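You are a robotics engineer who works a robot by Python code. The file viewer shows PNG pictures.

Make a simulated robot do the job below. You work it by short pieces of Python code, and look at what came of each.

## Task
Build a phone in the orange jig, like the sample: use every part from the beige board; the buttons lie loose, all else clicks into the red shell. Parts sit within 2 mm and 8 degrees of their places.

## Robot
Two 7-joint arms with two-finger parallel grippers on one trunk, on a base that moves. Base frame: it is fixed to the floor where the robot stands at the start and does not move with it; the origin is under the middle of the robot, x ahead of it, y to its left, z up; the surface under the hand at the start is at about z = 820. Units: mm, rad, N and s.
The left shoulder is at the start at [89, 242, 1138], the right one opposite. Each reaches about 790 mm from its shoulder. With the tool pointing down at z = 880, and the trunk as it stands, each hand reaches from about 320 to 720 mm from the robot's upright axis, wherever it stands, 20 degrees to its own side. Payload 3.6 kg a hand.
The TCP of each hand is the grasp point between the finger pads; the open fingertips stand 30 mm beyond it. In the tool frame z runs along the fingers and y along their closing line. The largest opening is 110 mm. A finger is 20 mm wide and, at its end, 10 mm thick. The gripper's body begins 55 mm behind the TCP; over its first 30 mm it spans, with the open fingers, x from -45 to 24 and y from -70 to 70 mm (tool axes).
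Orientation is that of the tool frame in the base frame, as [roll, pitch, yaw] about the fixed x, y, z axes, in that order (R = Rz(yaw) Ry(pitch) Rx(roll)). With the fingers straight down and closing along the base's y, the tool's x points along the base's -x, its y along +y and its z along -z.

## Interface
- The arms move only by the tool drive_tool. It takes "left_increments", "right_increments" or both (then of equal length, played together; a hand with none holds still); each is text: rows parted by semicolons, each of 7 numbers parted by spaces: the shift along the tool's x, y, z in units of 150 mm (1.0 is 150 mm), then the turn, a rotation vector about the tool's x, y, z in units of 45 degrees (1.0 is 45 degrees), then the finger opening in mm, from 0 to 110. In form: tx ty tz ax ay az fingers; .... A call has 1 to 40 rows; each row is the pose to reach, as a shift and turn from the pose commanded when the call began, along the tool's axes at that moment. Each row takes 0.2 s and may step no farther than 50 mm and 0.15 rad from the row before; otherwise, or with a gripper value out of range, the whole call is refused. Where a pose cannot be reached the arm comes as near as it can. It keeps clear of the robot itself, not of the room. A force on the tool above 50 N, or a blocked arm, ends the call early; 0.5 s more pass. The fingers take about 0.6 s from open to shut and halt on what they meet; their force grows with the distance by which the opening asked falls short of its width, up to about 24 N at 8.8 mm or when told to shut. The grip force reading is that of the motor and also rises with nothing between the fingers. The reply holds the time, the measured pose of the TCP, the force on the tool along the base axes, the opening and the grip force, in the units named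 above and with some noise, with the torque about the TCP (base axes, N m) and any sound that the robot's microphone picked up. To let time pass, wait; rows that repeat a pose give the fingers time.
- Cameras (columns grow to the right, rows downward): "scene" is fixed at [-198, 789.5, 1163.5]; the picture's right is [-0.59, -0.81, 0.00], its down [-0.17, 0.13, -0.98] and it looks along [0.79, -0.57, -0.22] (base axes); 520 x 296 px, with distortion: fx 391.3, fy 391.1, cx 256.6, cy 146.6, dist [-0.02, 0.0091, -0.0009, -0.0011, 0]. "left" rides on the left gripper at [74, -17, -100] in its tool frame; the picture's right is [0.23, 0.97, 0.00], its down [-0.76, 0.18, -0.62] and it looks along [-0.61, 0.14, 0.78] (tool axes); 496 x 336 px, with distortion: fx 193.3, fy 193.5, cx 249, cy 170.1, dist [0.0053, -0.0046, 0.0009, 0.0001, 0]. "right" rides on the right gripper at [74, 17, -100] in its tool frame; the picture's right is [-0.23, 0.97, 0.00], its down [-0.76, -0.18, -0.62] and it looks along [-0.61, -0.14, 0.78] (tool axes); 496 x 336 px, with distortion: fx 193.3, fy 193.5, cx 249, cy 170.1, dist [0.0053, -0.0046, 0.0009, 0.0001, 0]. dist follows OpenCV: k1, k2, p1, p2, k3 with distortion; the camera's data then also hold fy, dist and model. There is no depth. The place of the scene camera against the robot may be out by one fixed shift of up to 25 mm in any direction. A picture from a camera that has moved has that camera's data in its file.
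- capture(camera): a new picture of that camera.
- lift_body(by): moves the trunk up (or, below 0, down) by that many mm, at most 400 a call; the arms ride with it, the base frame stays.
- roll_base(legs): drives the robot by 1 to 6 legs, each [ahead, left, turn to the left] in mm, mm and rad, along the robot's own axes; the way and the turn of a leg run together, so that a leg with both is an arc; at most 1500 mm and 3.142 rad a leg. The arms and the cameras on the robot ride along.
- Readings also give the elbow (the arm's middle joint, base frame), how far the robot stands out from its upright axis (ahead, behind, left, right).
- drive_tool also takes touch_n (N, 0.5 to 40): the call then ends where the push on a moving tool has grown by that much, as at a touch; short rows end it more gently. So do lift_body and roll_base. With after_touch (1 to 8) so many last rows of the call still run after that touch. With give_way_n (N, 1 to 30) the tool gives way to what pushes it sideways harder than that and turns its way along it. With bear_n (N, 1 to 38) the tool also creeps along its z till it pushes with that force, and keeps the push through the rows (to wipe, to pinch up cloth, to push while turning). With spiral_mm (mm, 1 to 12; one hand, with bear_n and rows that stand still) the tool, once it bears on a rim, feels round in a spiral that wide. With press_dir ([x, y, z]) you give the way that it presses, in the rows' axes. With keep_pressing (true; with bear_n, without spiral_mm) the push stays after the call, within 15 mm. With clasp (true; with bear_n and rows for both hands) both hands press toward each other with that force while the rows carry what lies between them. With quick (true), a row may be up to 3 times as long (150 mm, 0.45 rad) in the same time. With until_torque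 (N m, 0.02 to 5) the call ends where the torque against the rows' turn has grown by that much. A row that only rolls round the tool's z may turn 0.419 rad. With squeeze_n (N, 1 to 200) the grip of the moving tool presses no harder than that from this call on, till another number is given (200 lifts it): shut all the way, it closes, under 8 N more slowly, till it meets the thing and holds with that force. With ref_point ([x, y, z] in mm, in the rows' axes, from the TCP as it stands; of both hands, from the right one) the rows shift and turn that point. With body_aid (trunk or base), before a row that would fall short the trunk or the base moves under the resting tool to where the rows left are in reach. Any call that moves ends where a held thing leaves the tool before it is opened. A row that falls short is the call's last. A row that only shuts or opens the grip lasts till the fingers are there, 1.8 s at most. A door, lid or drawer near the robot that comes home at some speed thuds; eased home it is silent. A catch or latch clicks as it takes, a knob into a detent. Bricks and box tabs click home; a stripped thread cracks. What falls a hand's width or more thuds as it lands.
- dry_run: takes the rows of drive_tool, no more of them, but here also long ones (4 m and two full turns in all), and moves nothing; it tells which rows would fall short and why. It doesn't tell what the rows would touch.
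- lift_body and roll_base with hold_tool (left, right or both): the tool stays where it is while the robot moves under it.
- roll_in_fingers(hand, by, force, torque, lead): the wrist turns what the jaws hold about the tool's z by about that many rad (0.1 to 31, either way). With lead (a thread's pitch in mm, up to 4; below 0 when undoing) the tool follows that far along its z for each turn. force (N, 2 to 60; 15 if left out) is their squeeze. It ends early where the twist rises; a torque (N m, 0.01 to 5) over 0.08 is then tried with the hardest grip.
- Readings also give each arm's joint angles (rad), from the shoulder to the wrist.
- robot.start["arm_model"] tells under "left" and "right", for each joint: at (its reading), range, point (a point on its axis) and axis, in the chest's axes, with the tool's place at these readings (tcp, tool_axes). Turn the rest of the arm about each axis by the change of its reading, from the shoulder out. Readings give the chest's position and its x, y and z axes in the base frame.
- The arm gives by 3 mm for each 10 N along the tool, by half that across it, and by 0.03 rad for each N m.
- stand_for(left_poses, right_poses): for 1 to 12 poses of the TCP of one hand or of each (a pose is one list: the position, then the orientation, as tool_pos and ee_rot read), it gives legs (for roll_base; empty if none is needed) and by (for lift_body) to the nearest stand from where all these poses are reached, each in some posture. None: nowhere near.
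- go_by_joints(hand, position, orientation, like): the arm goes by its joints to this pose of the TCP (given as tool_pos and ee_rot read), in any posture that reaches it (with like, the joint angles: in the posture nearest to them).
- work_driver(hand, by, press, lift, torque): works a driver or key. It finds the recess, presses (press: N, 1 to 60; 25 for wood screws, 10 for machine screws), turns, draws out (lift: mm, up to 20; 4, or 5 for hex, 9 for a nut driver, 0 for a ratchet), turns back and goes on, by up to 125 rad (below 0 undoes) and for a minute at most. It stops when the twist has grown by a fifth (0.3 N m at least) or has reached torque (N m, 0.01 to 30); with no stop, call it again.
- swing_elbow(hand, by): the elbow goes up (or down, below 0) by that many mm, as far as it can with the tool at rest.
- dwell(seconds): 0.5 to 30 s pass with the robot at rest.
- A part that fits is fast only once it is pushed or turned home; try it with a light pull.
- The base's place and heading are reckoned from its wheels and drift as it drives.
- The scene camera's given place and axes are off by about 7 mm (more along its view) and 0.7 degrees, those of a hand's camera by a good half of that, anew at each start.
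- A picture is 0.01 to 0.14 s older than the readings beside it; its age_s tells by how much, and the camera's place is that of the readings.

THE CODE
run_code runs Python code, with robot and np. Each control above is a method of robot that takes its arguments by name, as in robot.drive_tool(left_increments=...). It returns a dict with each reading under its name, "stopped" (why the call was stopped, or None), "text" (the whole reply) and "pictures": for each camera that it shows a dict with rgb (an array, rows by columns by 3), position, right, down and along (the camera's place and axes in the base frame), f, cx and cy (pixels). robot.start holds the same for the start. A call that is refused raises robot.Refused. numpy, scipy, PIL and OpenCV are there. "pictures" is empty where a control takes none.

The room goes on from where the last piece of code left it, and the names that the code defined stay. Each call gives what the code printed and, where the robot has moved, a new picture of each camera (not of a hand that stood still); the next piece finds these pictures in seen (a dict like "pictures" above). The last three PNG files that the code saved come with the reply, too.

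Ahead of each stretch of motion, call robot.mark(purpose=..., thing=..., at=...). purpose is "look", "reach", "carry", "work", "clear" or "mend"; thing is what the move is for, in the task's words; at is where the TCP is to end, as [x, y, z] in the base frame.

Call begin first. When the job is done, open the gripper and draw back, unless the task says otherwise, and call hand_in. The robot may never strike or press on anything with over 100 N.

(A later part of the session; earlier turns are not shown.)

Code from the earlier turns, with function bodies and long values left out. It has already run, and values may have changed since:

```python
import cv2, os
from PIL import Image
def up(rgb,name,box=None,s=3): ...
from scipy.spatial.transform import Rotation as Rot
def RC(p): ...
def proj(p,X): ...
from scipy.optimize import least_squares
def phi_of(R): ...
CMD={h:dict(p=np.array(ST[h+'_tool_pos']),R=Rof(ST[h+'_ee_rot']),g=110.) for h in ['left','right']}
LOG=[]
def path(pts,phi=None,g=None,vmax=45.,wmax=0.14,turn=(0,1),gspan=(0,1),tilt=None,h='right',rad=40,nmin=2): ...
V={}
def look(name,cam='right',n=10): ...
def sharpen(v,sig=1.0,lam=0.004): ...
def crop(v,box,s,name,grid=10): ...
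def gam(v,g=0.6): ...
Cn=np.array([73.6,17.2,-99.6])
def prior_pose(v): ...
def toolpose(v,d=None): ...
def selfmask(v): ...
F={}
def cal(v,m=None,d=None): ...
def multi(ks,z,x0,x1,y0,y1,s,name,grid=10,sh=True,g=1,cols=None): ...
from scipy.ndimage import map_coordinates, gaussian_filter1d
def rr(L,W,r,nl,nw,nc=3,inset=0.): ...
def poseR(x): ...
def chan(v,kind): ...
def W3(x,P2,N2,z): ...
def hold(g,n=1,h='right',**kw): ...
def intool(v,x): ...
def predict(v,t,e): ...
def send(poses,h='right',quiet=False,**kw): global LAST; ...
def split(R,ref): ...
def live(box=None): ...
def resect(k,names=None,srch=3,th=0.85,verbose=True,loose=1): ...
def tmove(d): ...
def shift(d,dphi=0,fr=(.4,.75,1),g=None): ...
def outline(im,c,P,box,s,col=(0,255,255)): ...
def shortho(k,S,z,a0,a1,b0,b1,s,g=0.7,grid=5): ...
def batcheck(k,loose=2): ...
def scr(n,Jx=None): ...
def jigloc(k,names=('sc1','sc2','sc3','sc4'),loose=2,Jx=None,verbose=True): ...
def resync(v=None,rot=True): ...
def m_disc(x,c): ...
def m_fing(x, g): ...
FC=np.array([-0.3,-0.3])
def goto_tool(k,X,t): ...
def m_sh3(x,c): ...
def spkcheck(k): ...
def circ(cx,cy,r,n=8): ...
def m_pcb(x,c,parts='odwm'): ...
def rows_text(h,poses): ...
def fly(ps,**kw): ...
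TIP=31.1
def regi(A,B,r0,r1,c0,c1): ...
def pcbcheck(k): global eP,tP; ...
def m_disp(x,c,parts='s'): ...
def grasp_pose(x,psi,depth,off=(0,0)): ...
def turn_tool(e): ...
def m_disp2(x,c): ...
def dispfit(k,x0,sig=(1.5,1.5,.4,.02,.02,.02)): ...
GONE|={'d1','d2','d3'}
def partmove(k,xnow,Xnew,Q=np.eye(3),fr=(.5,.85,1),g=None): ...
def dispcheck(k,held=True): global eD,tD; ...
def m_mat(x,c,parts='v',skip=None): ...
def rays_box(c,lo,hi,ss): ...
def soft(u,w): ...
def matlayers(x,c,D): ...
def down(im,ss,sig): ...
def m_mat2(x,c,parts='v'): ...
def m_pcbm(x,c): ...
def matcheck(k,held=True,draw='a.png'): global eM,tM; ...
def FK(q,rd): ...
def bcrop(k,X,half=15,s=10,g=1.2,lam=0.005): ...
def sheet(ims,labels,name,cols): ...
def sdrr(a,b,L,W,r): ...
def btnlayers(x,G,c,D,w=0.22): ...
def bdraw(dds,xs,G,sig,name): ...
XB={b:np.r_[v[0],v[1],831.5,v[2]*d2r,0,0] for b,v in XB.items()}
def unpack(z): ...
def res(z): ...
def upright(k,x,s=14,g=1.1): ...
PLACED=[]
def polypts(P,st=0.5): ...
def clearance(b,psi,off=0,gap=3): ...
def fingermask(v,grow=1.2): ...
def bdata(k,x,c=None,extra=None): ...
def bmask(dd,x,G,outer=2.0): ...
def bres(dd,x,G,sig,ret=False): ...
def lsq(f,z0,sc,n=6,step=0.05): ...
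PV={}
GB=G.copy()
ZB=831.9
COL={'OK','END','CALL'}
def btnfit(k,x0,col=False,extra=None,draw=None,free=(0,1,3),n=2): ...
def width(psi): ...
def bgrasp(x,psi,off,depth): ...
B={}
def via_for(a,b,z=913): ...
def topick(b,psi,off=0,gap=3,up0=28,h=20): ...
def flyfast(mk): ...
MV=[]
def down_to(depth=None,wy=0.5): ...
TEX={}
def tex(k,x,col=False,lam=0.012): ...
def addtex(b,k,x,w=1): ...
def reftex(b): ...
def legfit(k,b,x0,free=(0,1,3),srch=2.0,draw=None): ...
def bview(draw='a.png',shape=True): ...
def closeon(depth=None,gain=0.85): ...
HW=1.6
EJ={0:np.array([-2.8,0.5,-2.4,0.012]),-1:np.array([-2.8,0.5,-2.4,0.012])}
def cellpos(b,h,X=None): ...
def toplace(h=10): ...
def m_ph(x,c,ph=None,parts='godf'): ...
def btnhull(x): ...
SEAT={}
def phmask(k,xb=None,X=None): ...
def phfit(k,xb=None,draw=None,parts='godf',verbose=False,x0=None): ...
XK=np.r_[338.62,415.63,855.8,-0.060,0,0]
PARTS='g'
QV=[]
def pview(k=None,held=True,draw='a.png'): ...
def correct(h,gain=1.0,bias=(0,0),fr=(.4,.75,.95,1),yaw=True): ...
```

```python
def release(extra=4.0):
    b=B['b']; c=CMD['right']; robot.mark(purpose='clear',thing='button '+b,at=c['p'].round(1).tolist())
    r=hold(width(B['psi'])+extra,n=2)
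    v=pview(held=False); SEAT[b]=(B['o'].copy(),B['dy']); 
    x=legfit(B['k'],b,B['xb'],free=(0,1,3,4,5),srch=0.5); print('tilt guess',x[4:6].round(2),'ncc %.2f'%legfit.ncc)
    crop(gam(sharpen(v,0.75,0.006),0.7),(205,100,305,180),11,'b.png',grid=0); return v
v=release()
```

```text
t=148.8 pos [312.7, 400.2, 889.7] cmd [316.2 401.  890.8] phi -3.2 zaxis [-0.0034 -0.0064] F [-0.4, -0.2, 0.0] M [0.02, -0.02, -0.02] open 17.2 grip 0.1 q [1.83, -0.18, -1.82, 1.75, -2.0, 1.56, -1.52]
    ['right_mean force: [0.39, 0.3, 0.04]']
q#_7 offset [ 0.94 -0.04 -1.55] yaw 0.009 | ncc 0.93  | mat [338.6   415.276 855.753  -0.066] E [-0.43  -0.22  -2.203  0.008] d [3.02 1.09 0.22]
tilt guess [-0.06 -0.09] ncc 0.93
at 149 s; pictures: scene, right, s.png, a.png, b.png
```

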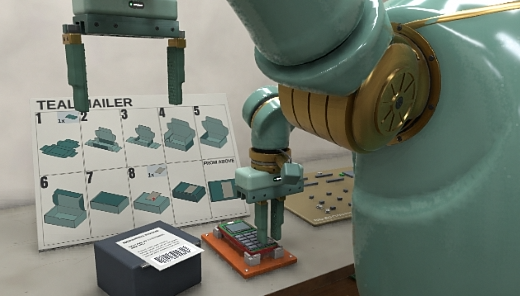

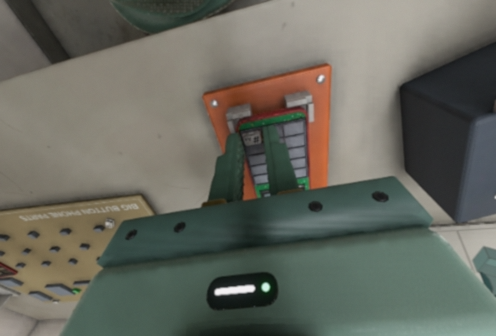

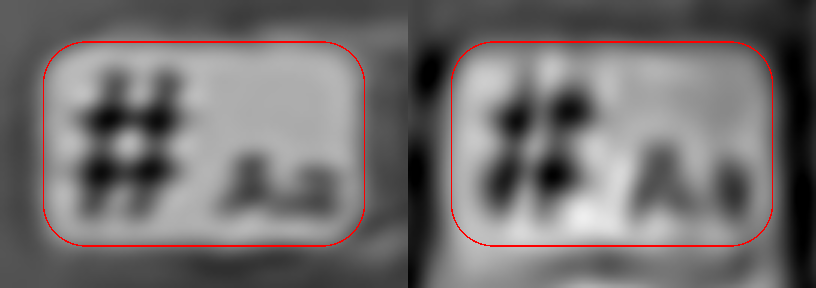

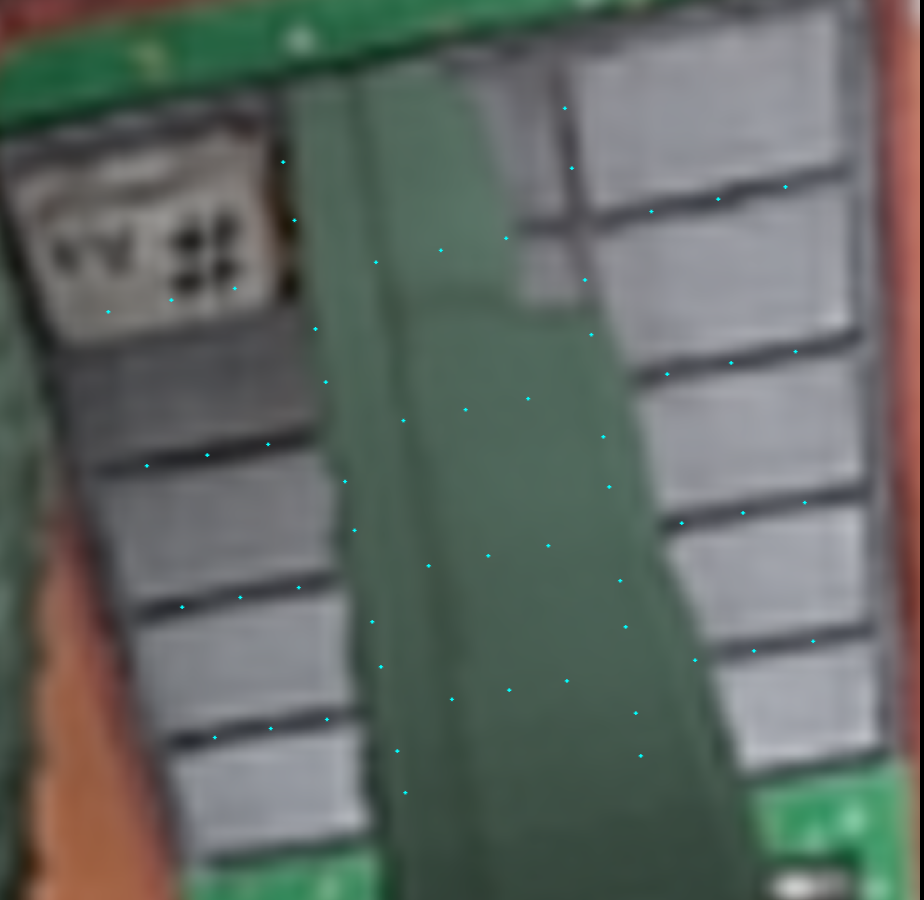

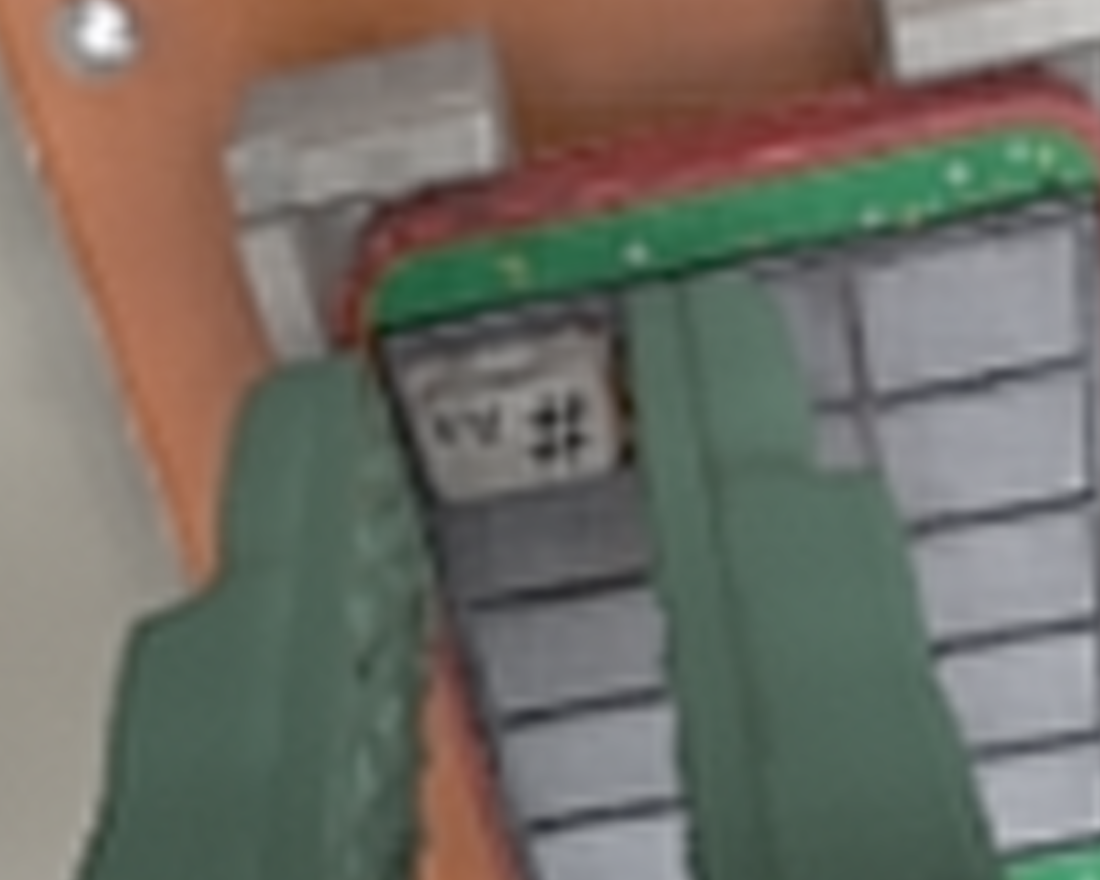

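```python
PLACED.append('#'); HW=0.85; DEPTH=1.75
EJ[0]=np.array([-1.0,0.4,-1.7,0.007]); EJ[-1]=EJ[0].copy()
def down_to(depth=None,wy=0.5):
    b=B['b']; x=B['x'].copy(); x[3]=wy*x[3]+(1-wy)*XB[b][3]; XB[b]=x
    pg,ph=bgrasp(x,B['psi'],B['off'],DEPTH if depth is None else depth); c=CMD['right']; p,R=toolpose(V[B['k']])
    r=send(shift(pg-p,ph-split(R,c['phi'])[0],fr=(.35,.7,.92,1)))
    return bview(shape=False)
EB=np.array([-2.5,-0.5,-0.5])
def topick(b,psi,off=0,gap=3,up0=28,h=24):
    B.clear(); B.update(b=b,psi=psi,off=off,gap=gap,n=0)
    pg,ph=bgrasp(XB[b],psi,off,DEPTH); p=CMD['right']['p']
    robot.mark(purpose='reach',thing='button '+b,at=pg.round(1).tolist()); pg=pg-EB
    pts=[p+[0,0,up0]]+via_for(p,pg)+[pg+[0,0,h+22],pg+[0,0,h]]
    r=flyfast(lambda w:path(pts,phi=ph,g=width(psi)+2*gap,turn=(0.08,0.9),gspan=(0.15,0.6),wmax=w,rad=45))
    v=bview(); print('E',(toolpose(v)[0]-CMD['right']['p']).round(1)); up(gam(sharpen(v,0.8,0.008),0.8)['rgb'],'b.png',s=3,box=(0,0,496,240)); return v
v=topick('0',0,h=28)
```

```text
t=154.7 pos [628.1, -36.3, 888.9] cmd [631.7 -37.3 889.4] phi 170.0 zaxis [-0.0013 -0.0075] F [0.3, -0.1, -0.2] M [-0.03, 0.03, 0.0] open 18.5 grip 0.0 q [1.69, 0.83, -1.64, 1.27, -2.12, 1.73, 0.2]
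resect k0_1 2 [-0.86 -0.45  0.48] [0.0017 0.0011 0.0004] rms 0.24 tool [627.48 -36.81 890.27]
  shape fit [628.96 -35.95 831.5   -3.3 ] rms 2.10
0 [628.96 -35.95 831.5   -3.3 ] was [629.   -37.5  831.5   -3.32] | in tool [ 1.69 -1.13 27.66] yaw err 0.011
E [-4.3  0.5  0.9]
at 155 s; pictures: scene, right, s.png, b.png
```

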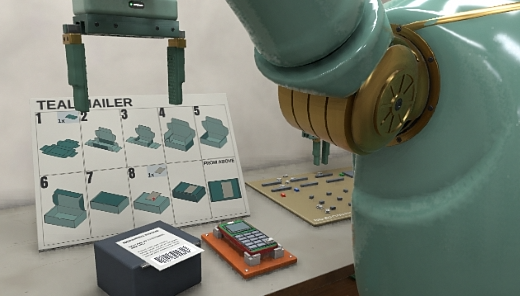

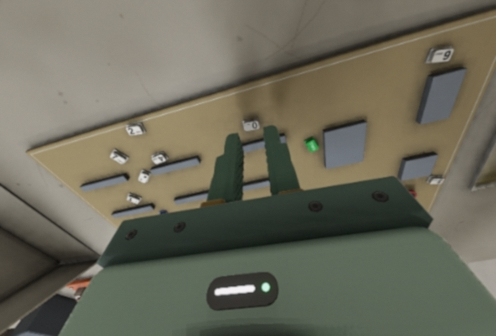

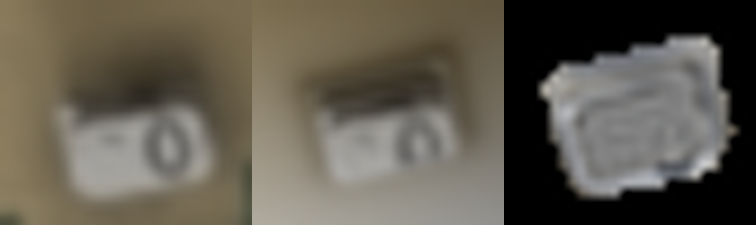

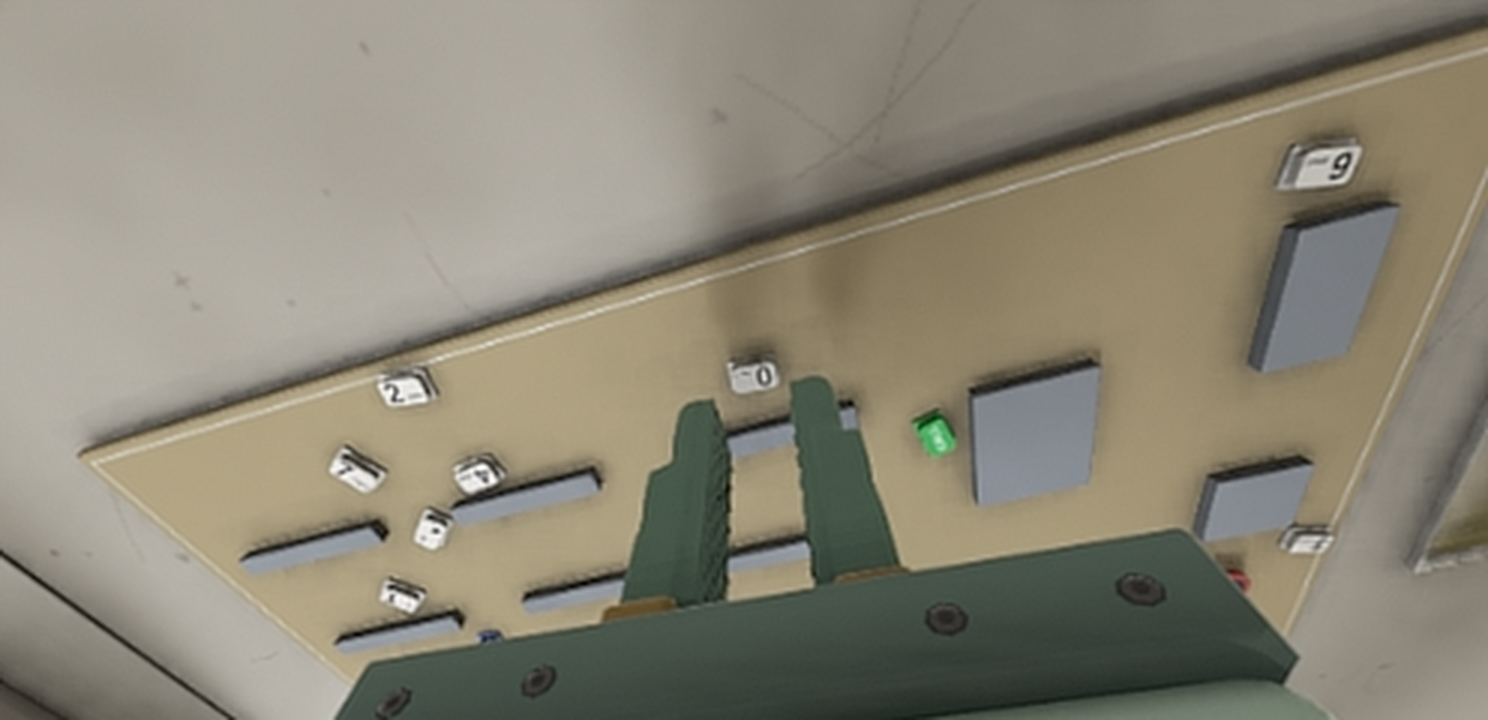

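```python
def camonly(v):
    R=prior_pose(v)[1]; return v['position']-R@Cn
for k in ['a3','a4','b1','b2','b3','s1','s2','s3','s4','p1','p2','p3','p4','d1','d2','d3','d4','m1','m2','m3','k#_1','k#_2','k#_3','k0_1','m4','m5','m6','m7','m8','m9','q1','q#_4','q#_5','q#_6','q#_7']:
    v=V[k]; p,R=toolpose(v); tip=p+R@[0,0,30]; R0=prior_pose(v)[1]; tip0=camonly(v)+R0@[0,0,30]
    print(k,p.round(0),round(np.degrees(phi_of(R))),(tip-tip0).round(2),v['d'][3:].round(4),v['pstd'].round(2),sum(k in F[n]['obs'] for n in F))
print([(n,F[n]['X'].round(1).tolist()) for n in live((-300,300))])
```

```text
a3 [432.  78. 865.] -8 [-1.    0.8  -0.44] [ 0.0004 -0.0002  0.0001] [0. 0. 0.] 18
a4 [432.  79. 865.] -8 [ 0.02  0.2  -0.44] [0. 0. 0.] [0. 0. 0.] 0
b1 [457. 150. 891.] -10 [-0.73  0.07  0.04] [0.0005 0.0005 0.001 ] [0. 0. 0.] 12
b2 [466. 150. 863.] -10 [0.94 0.47 0.19] [0.0006 0.0003 0.0008] [0. 0. 0.] 11
b3 [467. 150. 862.] -10 [0.52 0.49 1.19] [0.0001 0.0004 0.0003] [0. 0. 0.] 11
s1 [583. -49. 897.] -28 [ 0.14 -0.17  0.55] [-0.0009  0.0001 -0.0008] [0. 0. 0.] 16
s2 [578. -51. 861.] -28 [-0.12 -0.28 -0.28] [-0.0004  0.0001 -0.0005] [0. 0. 0.] 8
s3 [580. -52. 859.] -28 [ 0.55  1.01 -0.64] [ 0.0003 -0.0003  0.0007] [0. 0. 0.] 7
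s4 [579. -52. 859.] -28 [-0.52  1.39  0.48] [0.0009 0.0003 0.0004] [0. 0. 0.] 8
p1 [490. -48. 898.] 172 [-0.32 -0.25 -0.22] [0.0002 0.0001 0.0003] [0. 0. 0.] 6
p2 [481. -43. 865.] 172 [ 0.33 -1.06 -0.27] [-0.0007 -0.0001 -0.0004] [0. 0. 0.] 3
p3 [480. -44. 865.] 172 [-0.1  -0.84 -0.22] [-0.0006 -0.0002 -0.    ] [0. 0. 0.] 3
p4 [481. -44. 872.] 172 [-0.2   0.5   0.15] [0. 0. 0.] [0. 0. 0.] 0
d1 [406. -30. 892.] -38 [ 0.36 -0.03 -0.15] [ 0.0003 -0.0002  0.0002] [0. 0. 0.] 6
d2 [402. -24. 864.] -37 [ 1.    0.43 -1.42] [ 0.0001 -0.0007 -0.001 ] [0. 0. 0.] 4
d3 [400. -26. 863.] -37 [ 1.78  1.13 -0.68] [ 0.0007 -0.0006 -0.0008] [0. 0. 0.] 4
d4 [400. -25. 863.] -37 [0.7  0.31 0.26] [ 0.0001 -0.0003 -0.0026] [0. 0. 0.] 3
m1 [562.  47. 896.] -22 [ 1.   -0.93 -0.27] [-0.0003 -0.0014  0.0006] [0. 0. 0.] 6
m2 [566.  47. 865.] -22 [ 0.8   0.81 -0.05] [-0.001   0.0008  0.0001] [0. 0. 0.] 4
m3 [566.  48. 865.] -22 [ 0.53 -0.06 -0.53] [-0.0004  0.0005  0.0014] [0. 0. 0.] 4
k#_1 [353. -12. 884.] 171 [ 0.22 -0.2   0.09] [ 0.0006 -0.0022 -0.0007] [0. 0. 0.] 9
k#_2 [347. -13. 862.] 170 [0.98 0.81 0.56] [ 0.0012 -0.001  -0.0009] [0. 0. 0.] 8
k#_3 [347. -11. 860.] 169 [ 1.51  0.24 -0.68] [-0.0005 -0.001  -0.0027] [0. 0. 0.] 8
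k0_1 [627. -37. 890.] 170 [-1.12 -0.33 -0.41] [0.0017 0.0011 0.0004] [0. 0. 0.] 2
m4 [339. 418. 902.] -4 [1.96 0.76 0.37] [-0.0003 -0.0003  0.0089] [0. 0. 0.] 0
m5 [340. 414. 888.] -4 [2.95 1.87 0.29] [-0.0001 -0.0006  0.008 ] [0. 0. 0.] 0
m6 [339. 415. 887.] -4 [1.87 2.41 0.62] [-0.0004 -0.0003  0.0087] [0. 0. 0.] 0
m7 [340. 416. 885.] -4 [ 3.09  1.38 -0.48] [-0.0004 -0.0004  0.0091] [0. 0. 0.] 0
m8 [340. 416. 890.] -4 [1.15 1.23 1.04] [-0.0006 -0.0001  0.0097] [0. 0. 0.] 0
m9 [338. 416. 887.] -4 [2.87 1.24 0.65] [-0.0006 -0.0004  0.011 ] [0. 0. 0.] 0
q1 [317. 403. 901.] -4 [ 3.16  0.43 -0.15] [-0.0009 -0.0007  0.0086] [0. 0. 0.] 0
q#_4 [315. 399. 890.] -3 [3.   1.08 0.07] [-0.0011 -0.0006  0.0092] [0. 0. 0.] 0
q#_5 [316. 400. 890.] -3 [ 2.52  2.23 -0.32] [-0.0008 -0.0004  0.0089] [0. 0. 0.] 0
q#_6 [315. 401. 889.] -3 [3.06 1.76 1.4 ] [-0.0011 -0.0006  0.0096] [0. 0. 0.] 0
q#_7 [316. 401. 889.] -3 [2.97 1.61 1.51] [-0.0011 -0.0006  0.0094] [0. 0. 0.] 0
[('b1', [433.7, 25.6, 833.3]), ('b2', [393.0, 31.3, 833.2]), ('b3', [427.3, -28.4, 833.5]), ('b4', [419.8, -83.7, 831.3]), ('b5', [377.9, -77.7, 831.8]), ('k_hash', [350.1, -11.7, 832.0]), ('k6', [346.2, -61.4, 832.5]), ('ok', [553.4, 121.1, 832.0]), ('end', [542.6, 176.6, 830.6]), ('k_a', [595.0, 133.5, 834.2]), ('k_b', [618.7, 97.4, 831.9]), ('k_c', [649.0, 102.5, 832.1]), ('k_d', [627.2, -36.7, 832.5]), ('call', [583.8, -84.0, 832.0]), ('corner1', [684.6, 185.9, 825.0]), ('b6', [406.5, 141.1, 831.4]), ('k8', [428.6, 160.0, 832.4]), ('k5', [399.8, 162.3, 832.1]), ('t1', [376.4, 141.8, 826.2]), ('t2', [382.2, 175.6, 826.2]), ('t3', [361.0, 53.2, 826.1]), ('t4', [386.9, 203.2, 826.0]), ('t5', [359.1, 50.6, 826.4]), ('t6', [370.5, 121.5, 826.1]), ('t7', [374.0, 147.9, 825.9]), ('barA1', [551.2, -51.2, 832.4]), ('barA2', [559.2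, 2.7, 831.4]), ('barB1', [604.1, -57.9, 830.6]), ('barC1', [615.2, 32.7, 831.4]), ('barC2', [621.7, 82.1, 832.5]), ('pad1', [510.0, -180.1, 832.0]), ('pad2', [585.9, -190.6, 832.0]), ('k3', [479.3, -202.2, 832.4]), ('k4', [630.1, 65.1, 833.9]), ('k2', [664.0, 63.9, 834.1]), ('pad3', [552.7, -105.0, 834.0]), ('barD', [629.0, 119.1, 828.8])]
at 155 s; pictures: none, as the robot has not moved
```

```python
multi(['k0_1'],832.3,480,690,-230,200,3.6,'e.png',grid=10,g=0.8)
multi(['p1'],832.3,380,560,-230,130,4,'f.png',grid=10,g=0.8)
```

```text
at 155 s; pictures: e.png, f.png
```

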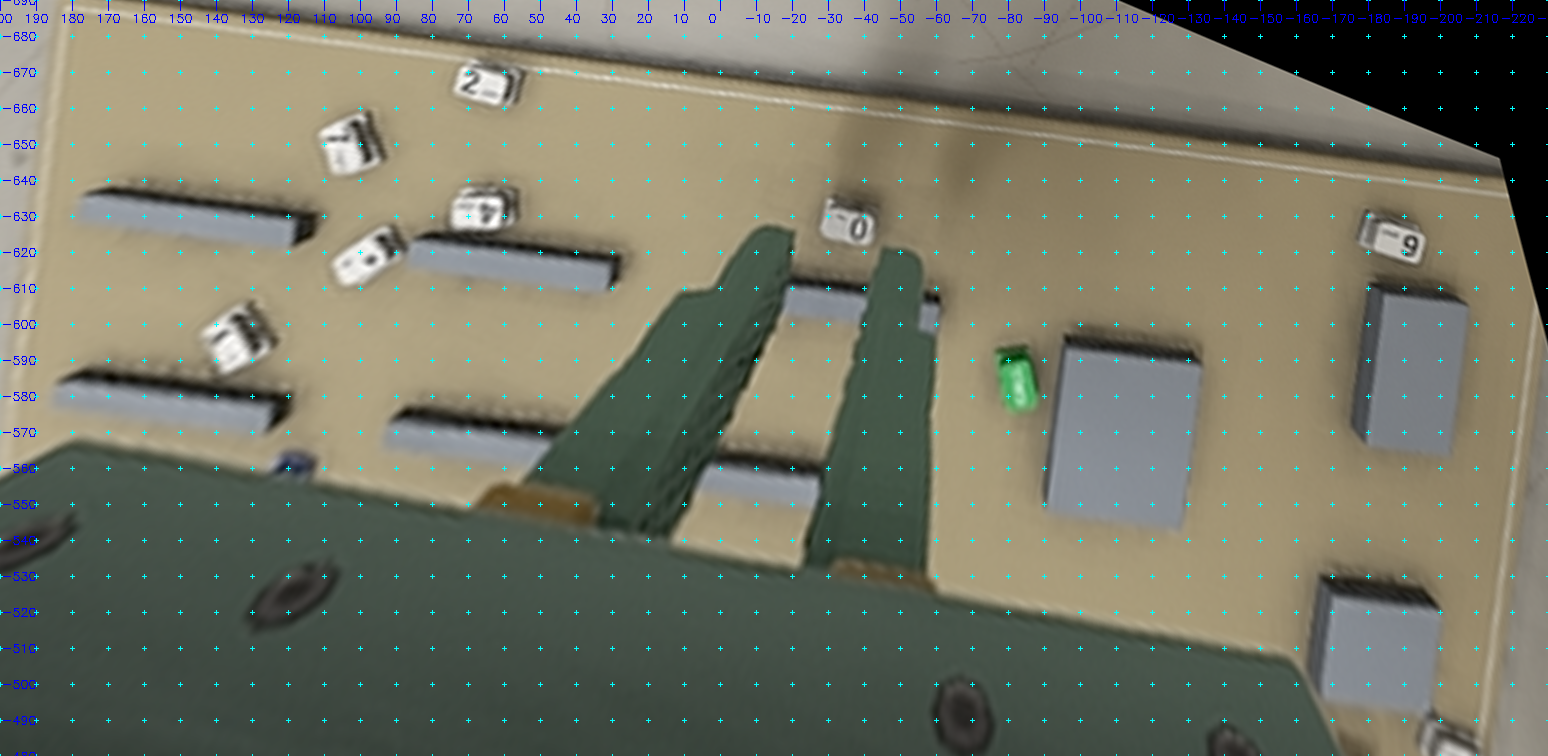

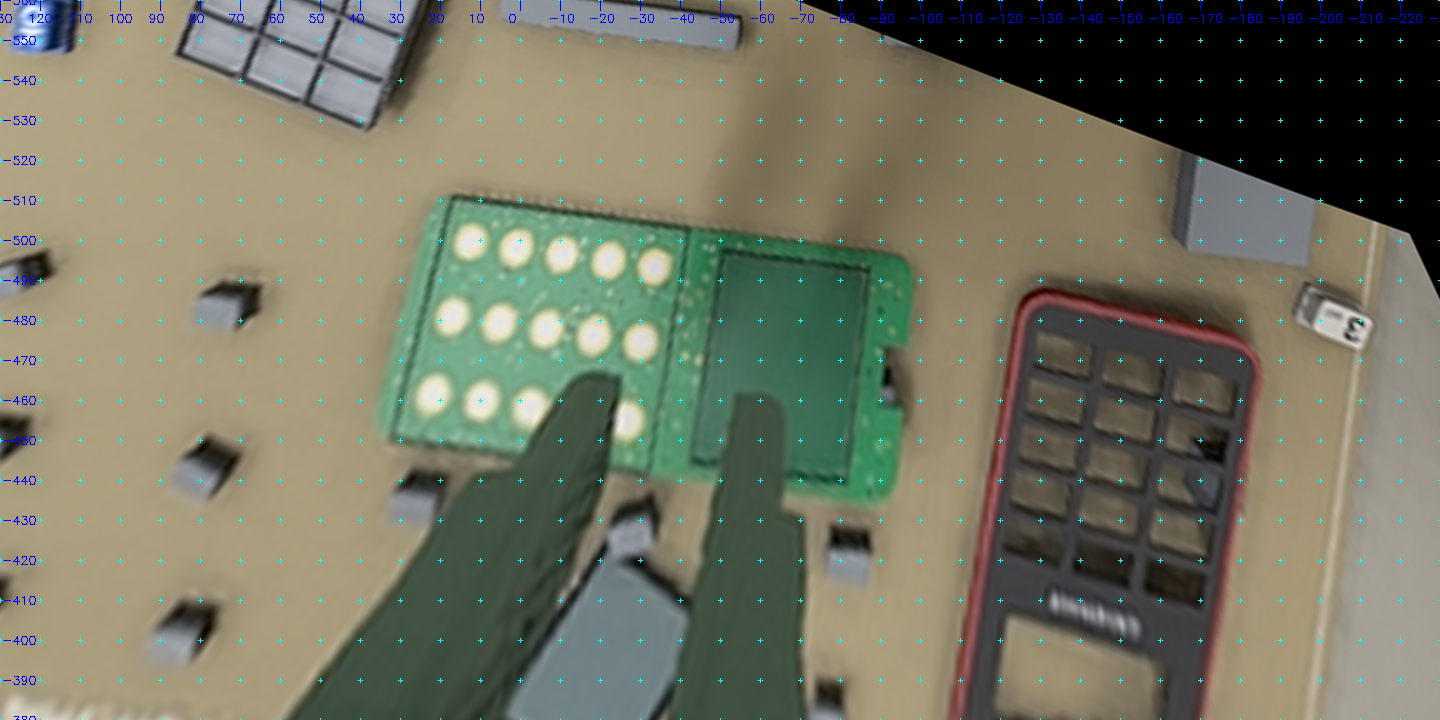

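```python
RS=np.array([(579.5,153.5,7.5,60),(630.5,147,7.5,60),(618,57.5,7.5,56),(568.5,63,8,58),(605.5,-32,8,58),(556,-25.5,8,58),(569,-113,46,37),(586,-193,42,23),(509.5,-183,29,31)],float)
RZ=832.2; RYAW=-0.112
def restpts(RS,z,yaw):
    P=[];N=[]
    for i,(cx,cy,L,W) in enumerate(RS):
        n=(2,8) if i<6 else (6,5); t=lambda m:(np.arange(m)+.5)/m*0.8-0.4
        for sg in(1,-1):
            for u in t(n[1]): P.append((sg*L/2,u*W,cx,cy)); N.append((sg,0))
            for u in t(n[0]): P.append((u*L*(0.6 if i<6 else 1),sg*W/2,cx,cy)); N.append((0,sg))
    P=np.array(P); N=np.array(N,float); R=np.array([[np.cos(yaw),-np.sin(yaw)],[np.sin(yaw),np.cos(yaw)]])
    N=N@R.T; return np.c_[P[:,:2]@R.T+P[:,2:],np.full(len(P),z)],np.c_[N,0*N[:,0]]
def restobs(k,sr):
    c=cal(k); P,N=restpts(RS,RZ,RYAW); T=np.c_[-N[:,1],N[:,0],N[:,2]]; d=c['position']-P; dist=np.linalg.norm(d,axis=1); fac=(d*N).sum(1)/dist
    uv=proj(c,P); n=proj(c,P+.3*N)-uv; t=proj(c,P+.3*T)-uv; t/=np.linalg.norm(t,axis=1,keepdims=True)+1e-9; nn=np.c_[-t[:,1],t[:,0]]; nn*=np.sign((nn*n).sum(1))[:,None]
    o=np.arange(-sr-1,sr+1.01,.1); Q=uv[:,None]+o[None,:,None]*nn[:,None]; mk=selfmask(V[k]); out=[]
    ch={kd:cv2.GaussianBlur(chan(c,kd),(0,0),.5) for kd in('b','blue')}
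    ok=(Q[...,0].min(1)>1)&(Q[...,1].min(1)>1)&(Q[...,0].max(1)<494)&(Q[...,1].max(1)<334)&((fac>0.35)|(fac<-0.03))&(dist<260)
    if not k.startswith('k'): ok&=~((np.abs(P[:,0]-566)<45)&(P[:,1]>10)&(P[:,1]<84))
    for i in np.where(ok)[0]:
        if mk[Q[i,:,1].astype(int),Q[i,:,0].astype(int)].max(): continue
        pr=sum(map_coordinates(ch['b' if fac[i]>0 else 'blue'],[Q[i,:,1]+dd*t[i,1],Q[i,:,0]+dd*t[i,0]],order=3,mode='nearest') for dd in(-.7,0,.7))/3
        g=-np.gradient(pr,.1); j=g[10:-10].argmax()+10
        if j in(10,len(o)-11) or g[j]<6: continue
        out.append((i,Q[i,j],nn[i]))
    return [np.array(z) for z in zip(*out)] if out else None
rob=lambda e: np.sign(e)*np.sqrt(1.5**2*np.log1p((e/1.5)**2))
def restBA(vs,loose,its=(2.5,1.5,1.2)):
    global RS,RZ,RYAW
    d0={k:V[k]['d'].copy() for k in vs}
    for sr in its:
        O={k:restobs(k,sr) for k in vs}; ks=[k for k in vs if O[k] is not None]; RS0=RS.copy()
        def f(z):
            P,N=restpts(z[:36].reshape(-1,4),z[36],z[37]); out=[(z[:36]-RS0.ravel())/2]
            for j,k in enumerate(ks):
                d=z[38+6*j:44+6*j]; i,q,n=O[k]; out.append(rob(((proj(cal(k,None,d),P[i])-q)*n).sum(1)/0.3)); out.append((d-d0[k])/np.r_[.3,.3,.25,.001,.001,.001]/loose.get(k,1))
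            return np.concatenate(out)
        z=np.r_[RS.ravel(),RZ,RYAW,np.concatenate([V[k]['d'] for k in ks])]
        r=least_squares(f,z,x_scale=np.r_[np.ones(37),.01,np.tile([1,1,1,.003,.003,.003],len(ks))]); z=r.x
        RS=z[:36].reshape(-1,4); RZ=z[36]; RYAW=z[37]
        for j,k in enumerate(ks): V[k]['d']=z[38+6*j:44+6*j]
    print(RS.round(1).tolist(),RZ.round(2),RYAW.round(4),np.sqrt(np.mean(r.fun**2)).round(2))
    for k in ks: print(k,len(O[k][0]),(V[k]['d']-d0[k]).round(4),toolpose(V[k])[0].round(2))
V['k0_1']['d']=np.zeros(6)
restBA(['m1','m2','m3','s1','s2','s3','p1','p2','d1','k0_1'],{'k0_1':3,'p2':2})
```

```text
[[579.0, 152.4, 7.9, 60.0], [630.3, 145.8, 7.9, 59.8], [617.8, 57.0, 7.9, 55.4], [568.1, 62.6, 7.8, 57.8], [606.7, -31.9, 8.0, 59.6], [555.5, -25.0, 8.0, 59.6], [569.8, -112.3, 46.0, 37.9], [587.2, -193.1, 42.3, 23.8], [510.5, -182.6, 28.8, 30.8]] 833.55 -0.1308 0.26
m1 63 [-0.001  -0.1255 -0.0112 -0.0002  0.0002  0.0001] [562.    46.65 895.76]
m2 53 [-0.0641 -0.0472 -0.016   0.0005 -0.0003 -0.0003] [566.14  47.42 865.11]
m3 57 [-0.1806 -0.1337  0.1205  0.0005 -0.     -0.0012] [565.43  47.86 865.02]
s1 68 [-0.0879  0.0951  0.0716 -0.0001 -0.      0.0003] [583.13 -48.99 897.15]
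s2 60 [-0.0307  0.0396 -0.1037 -0.0003  0.0001  0.0006] [577.92 -51.11 860.57]
s3 61 [ 0.0422  0.0923 -0.2034 -0.0004  0.0002  0.0002] [580.1  -52.2  858.78]
p1 28 [ 0.2226  0.1203  0.1527  0.0003 -0.0003  0.0001] [490.15 -48.03 898.51]
p2 18 [ 0.4579  0.1399 -0.1573  0.0004 -0.0001  0.0005] [481.   -42.47 864.47]
k0_1 72 [-0.115  -0.6944  0.2596  0.0003 -0.0001 -0.0008] [628.22 -37.06 890.05]
at 155 s; pictures: none, as the robot has not moved
```

```python
def restloc(k,loose=2):
    prior_pose(V[k])
    for sr in (2.5,1.3):
        O=restobs(k,sr)
        if O is None or len(O[0])<14: return False
        P,N=restpts(RS,RZ,RYAW); i,q,n=O
        f=lambda d: np.r_[rob(((proj(cal(k,None,d),P[i])-q)*n).sum(1)/0.15),d/np.r_[.5,.5,.4,.001,.001,.0015]/loose]
        r=least_squares(f,V[k]['d'],x_scale=[1,1,1,.003,.003,.003]); V[k]['d']=r.x
    C=np.linalg.inv(r.jac.T@r.jac); print('restloc',k,len(i),r.x[:3].round(2),r.x[3:].round(4),'sd',np.sqrt(np.diag(C))[:3].round(2),'tool',toolpose(V[k])[0].round(2)); return True
def btnsearch(k,x0,col=False,rng=3,yaws=(0,),draw=None):
    """coarse search on the plain shape, then the fine fit"""
    c=cal(k); dd=bdata(k,x0); I=dd['I']; I=I.min(2) if not col else I.max(2)-I.min(2); best=None
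    for dy in yaws:
        for da in np.arange(-rng,rng+.1,.6):
            for db in np.arange(-rng,rng+.1,.6):
                x=np.array(x0,float); x[0]+=da; x[1]+=db; x[3]+=dy
                P2,N2=rr(GB[0],GB[1],GB[2],4,6,1); ui=proj(c,W3(x,P2-0.7*N2,N2,0)[0])-dd['lo']; uo=proj(c,W3(x,P2+0.8*N2,N2,0)[0])-dd['lo']
                s=(map_coordinates(I,ui.T[::-1],order=1,mode='nearest')-map_coordinates(I,uo.T[::-1],order=1,mode='nearest')).mean()
                if best is None or s>best[0]: best=(s,x)
    return btnfit(k,best[1],col,draw=draw,n=1)
for b in XB: XB[b][2]=ZB
XB['6']=np.r_[623,-188.5,ZB,-3.4,0,0]; XB['CALL']=np.r_[583.5,-83,ZB,-1.4,0,0]; XB['2']=np.r_[667.5,66,ZB,-0.2,0,0]
ims=[];lab=[]
for b,k in [('0','k0_1'),('0','m1'),('6','k0_1'),('CALL','k0_1'),('4','k0_1'),('4','s1'),('2','k0_1'),('2','s1'),('2','s3'),('7','k0_1'),('7','s1'),('*','k0_1'),('*','s1'),('*','m2'),('1','k0_1'),('1','m2'),('OK','m2'),('OK','m1'),('3','p1'),('3','s2')]:
    x=btnsearch(k,XB[b],b in COL,yaws=(-.12,0,.12)); PV[b,k]=x; print(b,k,x[[0,1,3]].round(2),'rms %.2f'%btnfit.rms,(x[:2]-cal(k)['position'][:2]).round(0))
    im=shortho(k,x,0,-7,7,-10,10,14,g=1.1,grid=0); 
    pts=rr(GB[0],GB[1],GB[2],8,12,3)[0]
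    for a_,b_ in pts: cv2.circle(im,(int((10-b_)*14),int((7-a_)*14)),1,(255,0,0),-1)
    ims.append(im); lab.append(b+' '+k)
sheet(ims,lab,'a.png',5)
```

```text
0 k0_1 [627.93 -35.87  -3.42] rms 1.81 [-74.  28.]
0 m1 [628.22 -36.62  -3.38] rms 0.80 [ 133. -127.]
6 k0_1 [ 623.15 -189.37   -3.44] rms 1.90 [ -79. -125.]
CALL k0_1 [583.42 -83.25  -1.41] rms 1.52 [-119.  -19.]
4 k0_1 [632.03  67.03  -3.17] rms 2.49 [-70. 131.]
4 s1 [632.79  66.56  -3.16] rms 1.79 [111.  65.]
2 k0_1 [667.35  65.99  -0.3 ] rms 1.67 [-35. 130.]
2 s1 [668.    65.48  -0.27] rms 1.71 [147.  64.]
2 s3 [668.23  65.69  -0.28] rms 2.48 [150.  68.]
7 k0_1 [650.02 104.48  -1.22] rms 1.58 [-52. 169.]
7 s1 [650.71 104.14  -1.21] rms 2.24 [129. 103.]
* k0_1 [618.45  99.57  -2.59] rms 1.96 [-84. 164.]
* s1 [619.2   99.32  -2.57] rms 2.08 [98. 98.]
* m2 [619.21  99.14  -2.58] rms 0.98 [120.   9.]
1 k0_1 [595.58 136.56  -1.02] rms 1.66 [-107.  201.]
1 m2 [596.23 136.13  -1.01] rms 1.92 [97. 46.]
OK m2 [554.06 122.46  -1.72] rms 1.68 [55. 32.]
OK m1 [554.   122.37  -1.72] rms 1.48 [59. 32.]
3 p1 [ 478.82 -205.92   -3.53] rms 1.94 [-109. -130.]
3 s2 [ 478.93 -206.16   -3.56] rms 1.42 [ -37. -205.]
at 155 s; pictures: a.png
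```

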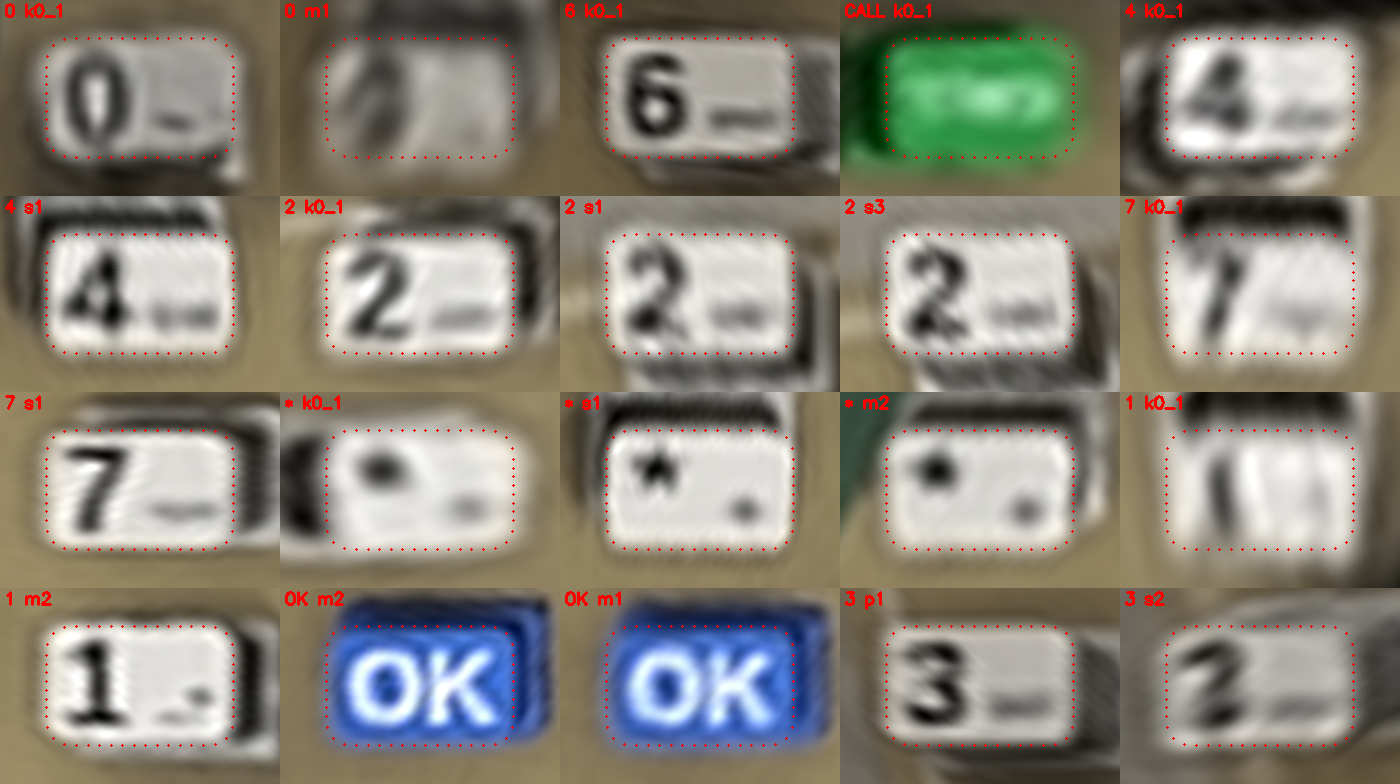

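```python
def legz(b,k1,k2,x1):
    keep=TEX.get(b); TEX[b]={}; addtex(b,k1,x1); x2=legfit(k2,b,x1,free=(0,1),srch=1.5); 
    if keep is None: TEX.pop(b)
    else: TEX[b]=keep
    t=[(x1[:2]-cal(k)['position'][:2])/(cal(k)['position'][2]-x1[2]) for k in(k1,k2)]; dt=t[1]-t[0]; D=x2[:2]-x1[:2]; dz=D@dt/(dt@dt)
    print(b,k1,k2,'z %.2f'%(x1[2]+dz),'res',(D-dz*dt).round(2),'base %.2f'%np.linalg.norm(dt),'ncc %.2f'%legfit.ncc)
for b,k1,k2 in [('4','s1','k0_1'),('2','s1','k0_1'),('7','s1','k0_1'),('*','s1','k0_1'),('1','m2','k0_1'),('0','k0_1','m1'),('3','p1','s2'),('OK','m2','p1'),('*','s1','m2'),('#','a4','k#_1'),('#','a4','d4'),('9','a4','k#_1'),('9','a4','d4'),('9','d4','k#_2'),('8','b3','k#_1'),('5','b3','k#_1'),('5','b3','a4'),('8','b3','a4')]:
    legz(b,k1,k2,PV[b,k1])
```

```text
4 s1 k0_1 z 832.84 res [0.06 0.17] base 1.15 ncc 0.94
2 s1 k0_1 z 832.74 res [0.08 0.2 ] base 1.14 ncc 0.93
7 s1 k0_1 z 832.81 res [0.06 0.15] base 1.15 ncc 0.89
* s1 k0_1 z 832.87 res [0.1  0.24] base 1.15 ncc 0.95
1 m2 k0_1 z 832.89 res [0.01 0.02] base 1.60 ncc 0.80
0 k0_1 m1 z 829.75 res [-0.52 -0.7 ] base 1.53 ncc 0.17
3 p1 s2 z 832.46 res [-0.12 -0.08] base 0.80 ncc 0.86
OK m2 p1 z 832.49 res [-0.05 -0.03] base 1.24 ncc 0.83
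* s1 m2 z 832.15 res [-0.02 -0.01] base 0.58 ncc 0.97
# a4 k#_1 z 832.44 res [-0.27 -0.12] base 1.08 ncc 0.89
# a4 d4 z 831.91 res [-0.11 -0.02] base 0.63 ncc 0.95
9 a4 k#_1 z 832.24 res [-0.48 -0.19] base 1.11 ncc 0.90
9 a4 d4 z 831.79 res [-0.15 -0.02] base 0.66 ncc 0.93
9 d4 k#_2 z 832.78 res [-0.08 -0.08] base 0.53 ncc 0.95
8 b3 k#_1 z 832.18 res [-0.16 -0.06] base 1.51 ncc 0.87
5 b3 k#_1 z 832.24 res [-0.14 -0.04] base 1.48 ncc 0.78
5 b3 a4 z 832.19 res [-0.23  0.02] base 0.58 ncc 0.98
8 b3 a4 z 832.20 res [-0.22 -0.  ] base 0.58 ncc 0.96
at 155 s; pictures: none, as the robot has not moved
```

```python
zb=lambda x: 832.25+0.0015*(x[0]-400)
def lift_to(x,k,z):
    c=cal(k)['position']; y=np.array(x,float); y[:3]=c+(x[:3]-c)*(z-c[2])/(x[2]-c[2]); return y
for (b,k),x in PV.items():
    if (b,k) in (('0','m1'),('7','k0_1'),('1','k0_1'),('3','s2')): continue
    c=cal(k); uv=proj(c,x[:3]); s=np.sqrt(abs(np.linalg.det(np.array([proj(c,x[:3]+[1,0,0])-uv,proj(c,x[:3]+[0,1,0])-uv]))))
    addtex(b,k,x,w=s*s)
for b in XB:
    L=[lift_to(x,k,zb(x)) for (bb,k),x in PV.items() if bb==b and (b,k)!=('0','m1')]
    if L:
        L=np.array(L); L[:,3]=XB[b][3]+(L[:,3]-XB[b][3]+np.pi)%(2*np.pi)-np.pi; XB[b]=L.mean(0)
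    else: XB[b][2]=zb(XB[b])
    print(b,XB[b][:4].round(2),end='; ')
HB=6.0; HW=1.0; DEPTH=1.7
def bview(draw='a.png',shape=False):
    b=B['b']; B['n']+=1; k='k%s_%d'%(b,B['n']); v=look(k,n=25); B['k']=k
    if not (XB[b][0]>470 and restloc(k)): resect(k,live((-300,300)),loose=2)
    x=XB[b]
    if b not in TEX: x=btnsearch(k,XB[b],b in COL,draw='s.png'); print('  shape fit',x[:4].round(2),'rms %.2f'%btnfit.rms)
    else: x=legfit(k,b,XB[b],draw=draw); print('  ncc %.2f'%legfit.ncc,end=' ')
    B['x']=x; t,e=intool(v,x); B['t']=t; B['e']=e
    print(b,x[:4].round(2),'was',XB[b][:4].round(2),'| in tool',(t-np.r_[FC,TIP]).round(2),'yaw err %.3f'%((e[0]+B['psi']+np.pi)%(2*np.pi)-np.pi),'E',(toolpose(v)[0]-CMD['right']['p']).round(1))
    return v
GONE|={'k_hash','k_d'}
B['x']=XB['0'].copy()
v=down_to()
```

```text
5 [401.43 163.72 832.25  -2.24]; 8 [429.93 160.41 832.3   -1.45]; # [349.   -11.59 832.17  -3.31]; 3 [ 479.11 -205.48  832.37   -3.54]; * [618.75  98.98 832.58  -2.58]; 7 [650.22 103.97 832.63  -1.23]; 4 [632.43  66.36 832.6   -3.17]; 2 [667.41  65.3  832.65  -0.28]; 1 [595.88 135.94 832.54  -1.01]; 0 [628.24 -35.99 832.59  -3.42]; OK [553.81 122.29 832.48  -1.72]; END [542.3  178.   832.46  -1.92]; CALL [583.87 -83.17 832.53  -1.41]; 9 [344.53 -61.6  832.17  -2.65]; 6 [ 623.48 -188.86  832.58   -3.44]; t=155.8 pos [630.9, -37.4, 860.9] cmd [632.  -36.7 861.3] phi 164.4 zaxis [-0.0018 -0.0063] F [-0.1, -0.8, -0.3] M [0.0, 0.02, 0.01] open 18.5 grip 0.0 q [1.62, 0.81, -1.62, 1.23, -2.12, 1.67, 0.3]
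restloc k0_2 64 [-1.14 -0.46 -0.19] [ 0.0013 -0.0002 -0.0003] sd [0.05 0.11 0.06] tool [628.91 -38.27 861.38]
  ncc 0.95 0 [628.14 -36.12 832.59  -3.42] was [628.24 -35.99 832.59  -3.42] | in tool [-1.03 -1.73 -2.32] yaw err -0.003 E [-3.1 -1.6  0.1]
at 156 s; pictures: scene, right, a.png
```

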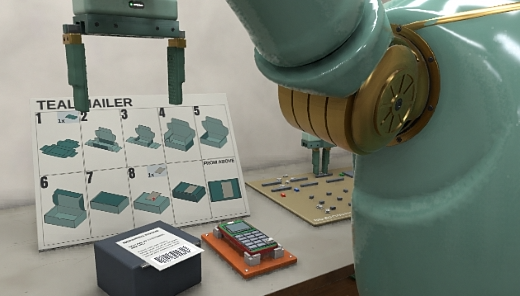

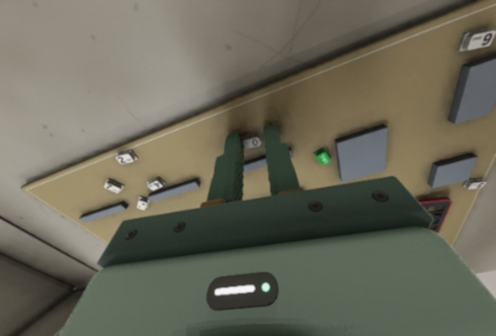

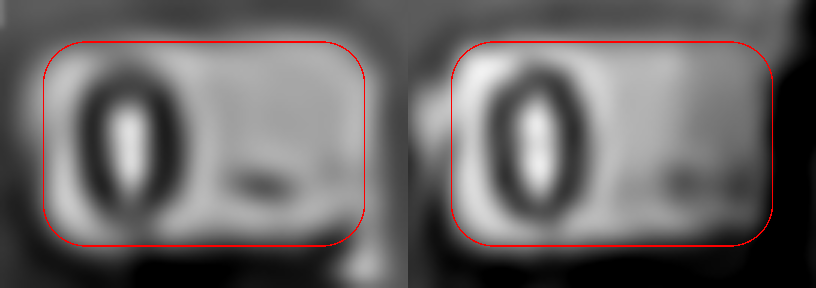

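```python
def closeon(depth=None,gain=0.85,lat=1.0,dz=(-0.3,0.5)):
    t=B['t']-np.r_[FC,TIP]; d=np.array([0,gain*t[1] if abs(t[1])>lat else 0,t[2]+(DEPTH if depth is None else depth)])
    if -dz[1]<d[2]<-dz[0] and d[1]==0: d[2]=0
    ex=t[0]+B['off']*(-1)
    if abs(ex)>2: d[0]=0.7*ex
    c=CMD['right']; p=tmove(d); w=width(B['psi']); XB[B['b']]=B['x']; print('trim',d.round(2))
    if np.abs(d).max()>0: send([(p,c['R'],c['g'])],quiet=True)
    r=hold(w-3.2,n=2)
    return bview()
v=closeon()
```

```text
trim [ 0.   -1.47 -0.62]
t=157.0 pos [628.3, -35.9, 862.3] cmd [632.4 -35.2 861.9] phi 164.0 zaxis [-0.0024 -0.0083] F [0.3, 0.4, -0.1] M [0.02, 0.0, -0.01] open 12.4 grip 5.3 q [1.62, 0.81, -1.62, 1.24, -2.13, 1.68, 0.32]
    ['right_mean force: [-0.04, 0.1, 0.03]']
restloc k0_3 64 [-0.32 -0.13  0.1 ] [ 0.002  -0.0015 -0.0008] sd [0.06 0.11 0.06] tool [628.24 -35.98 862.68]
  ncc 0.92 0 [626.79 -35.36 832.59  -3.42] was [628.14 -36.12 832.59  -3.42] | in tool [-1.29 -0.07 -1.02] yaw err 0.006 E [-4.1 -0.7  0.8]
at 157 s; pictures: scene, right, a.png
```

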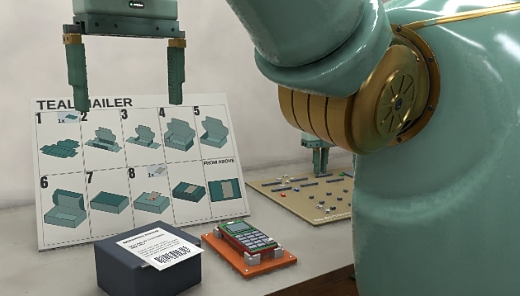

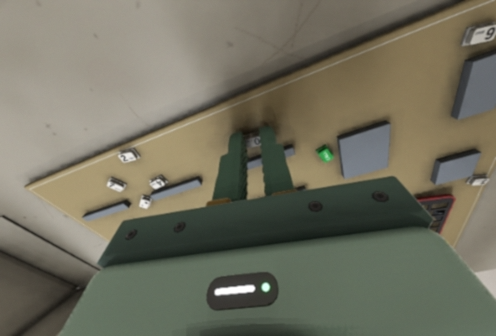

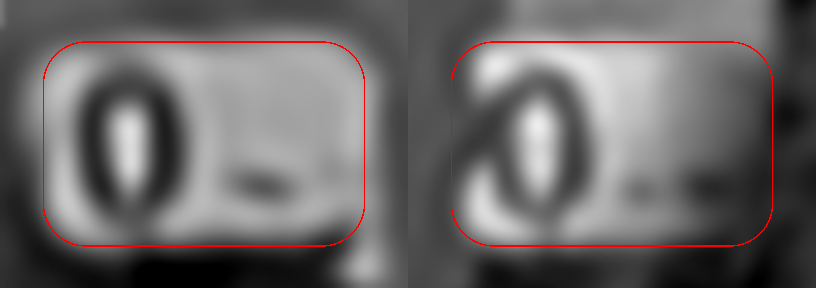

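```python
for rd,p,R in LOG[-3:]: print(rd['time_s'],rd['right_tool_pos'],FK(rd['right_joint angles'],rd)[0].round(1),rd['right_joint angles'],rd['right_opening'],rd['right_grasp_force'])
ims=[crop(gam(sharpen(V[k],0.75,0.006),0.6),(228,118,280,162),14,None,grid=0) for k in('k0_2','k0_3','k#_3')]
Image.fromarray(np.hstack(ims)).save('a.png')
v=look('k0_4',n=25); restloc('k0_4'); x=legfit('k0_4','0',B['x']); print(x.round(2),intool(v,x)[0]-np.r_[FC,TIP],v['r'].get('time_s'))
```

```text
155.8 [630.9, -37.4, 860.9] [627.9 -39.  861.7] [1.618, 0.812, -1.623, 1.232, -2.124, 1.674, 0.302] 18.5 0.0
156.5 [630.2, -35.8, 862.3] [627.7 -36.7 862.7] [1.62, 0.81, -1.623, 1.237, -2.126, 1.676, 0.307] 18.5 0.0
157.0 [628.3, -35.9, 862.3] [627.6 -35.5 863.3] [1.62, 0.81, -1.621, 1.241, -2.128, 1.677, 0.318] 12.4 5.3
restloc k0_4 64 [-0.34 -0.13  0.07] [ 0.0019 -0.0015 -0.0009] sd [0.06 0.11 0.06] tool [628.22 -35.98 862.65]
[626.79 -35.37 832.59  -3.42   0.     0.  ] [-1.27324463 -0.0693419  -1.04375402] None
at 157 s; pictures: none, as the robot has not moved
```

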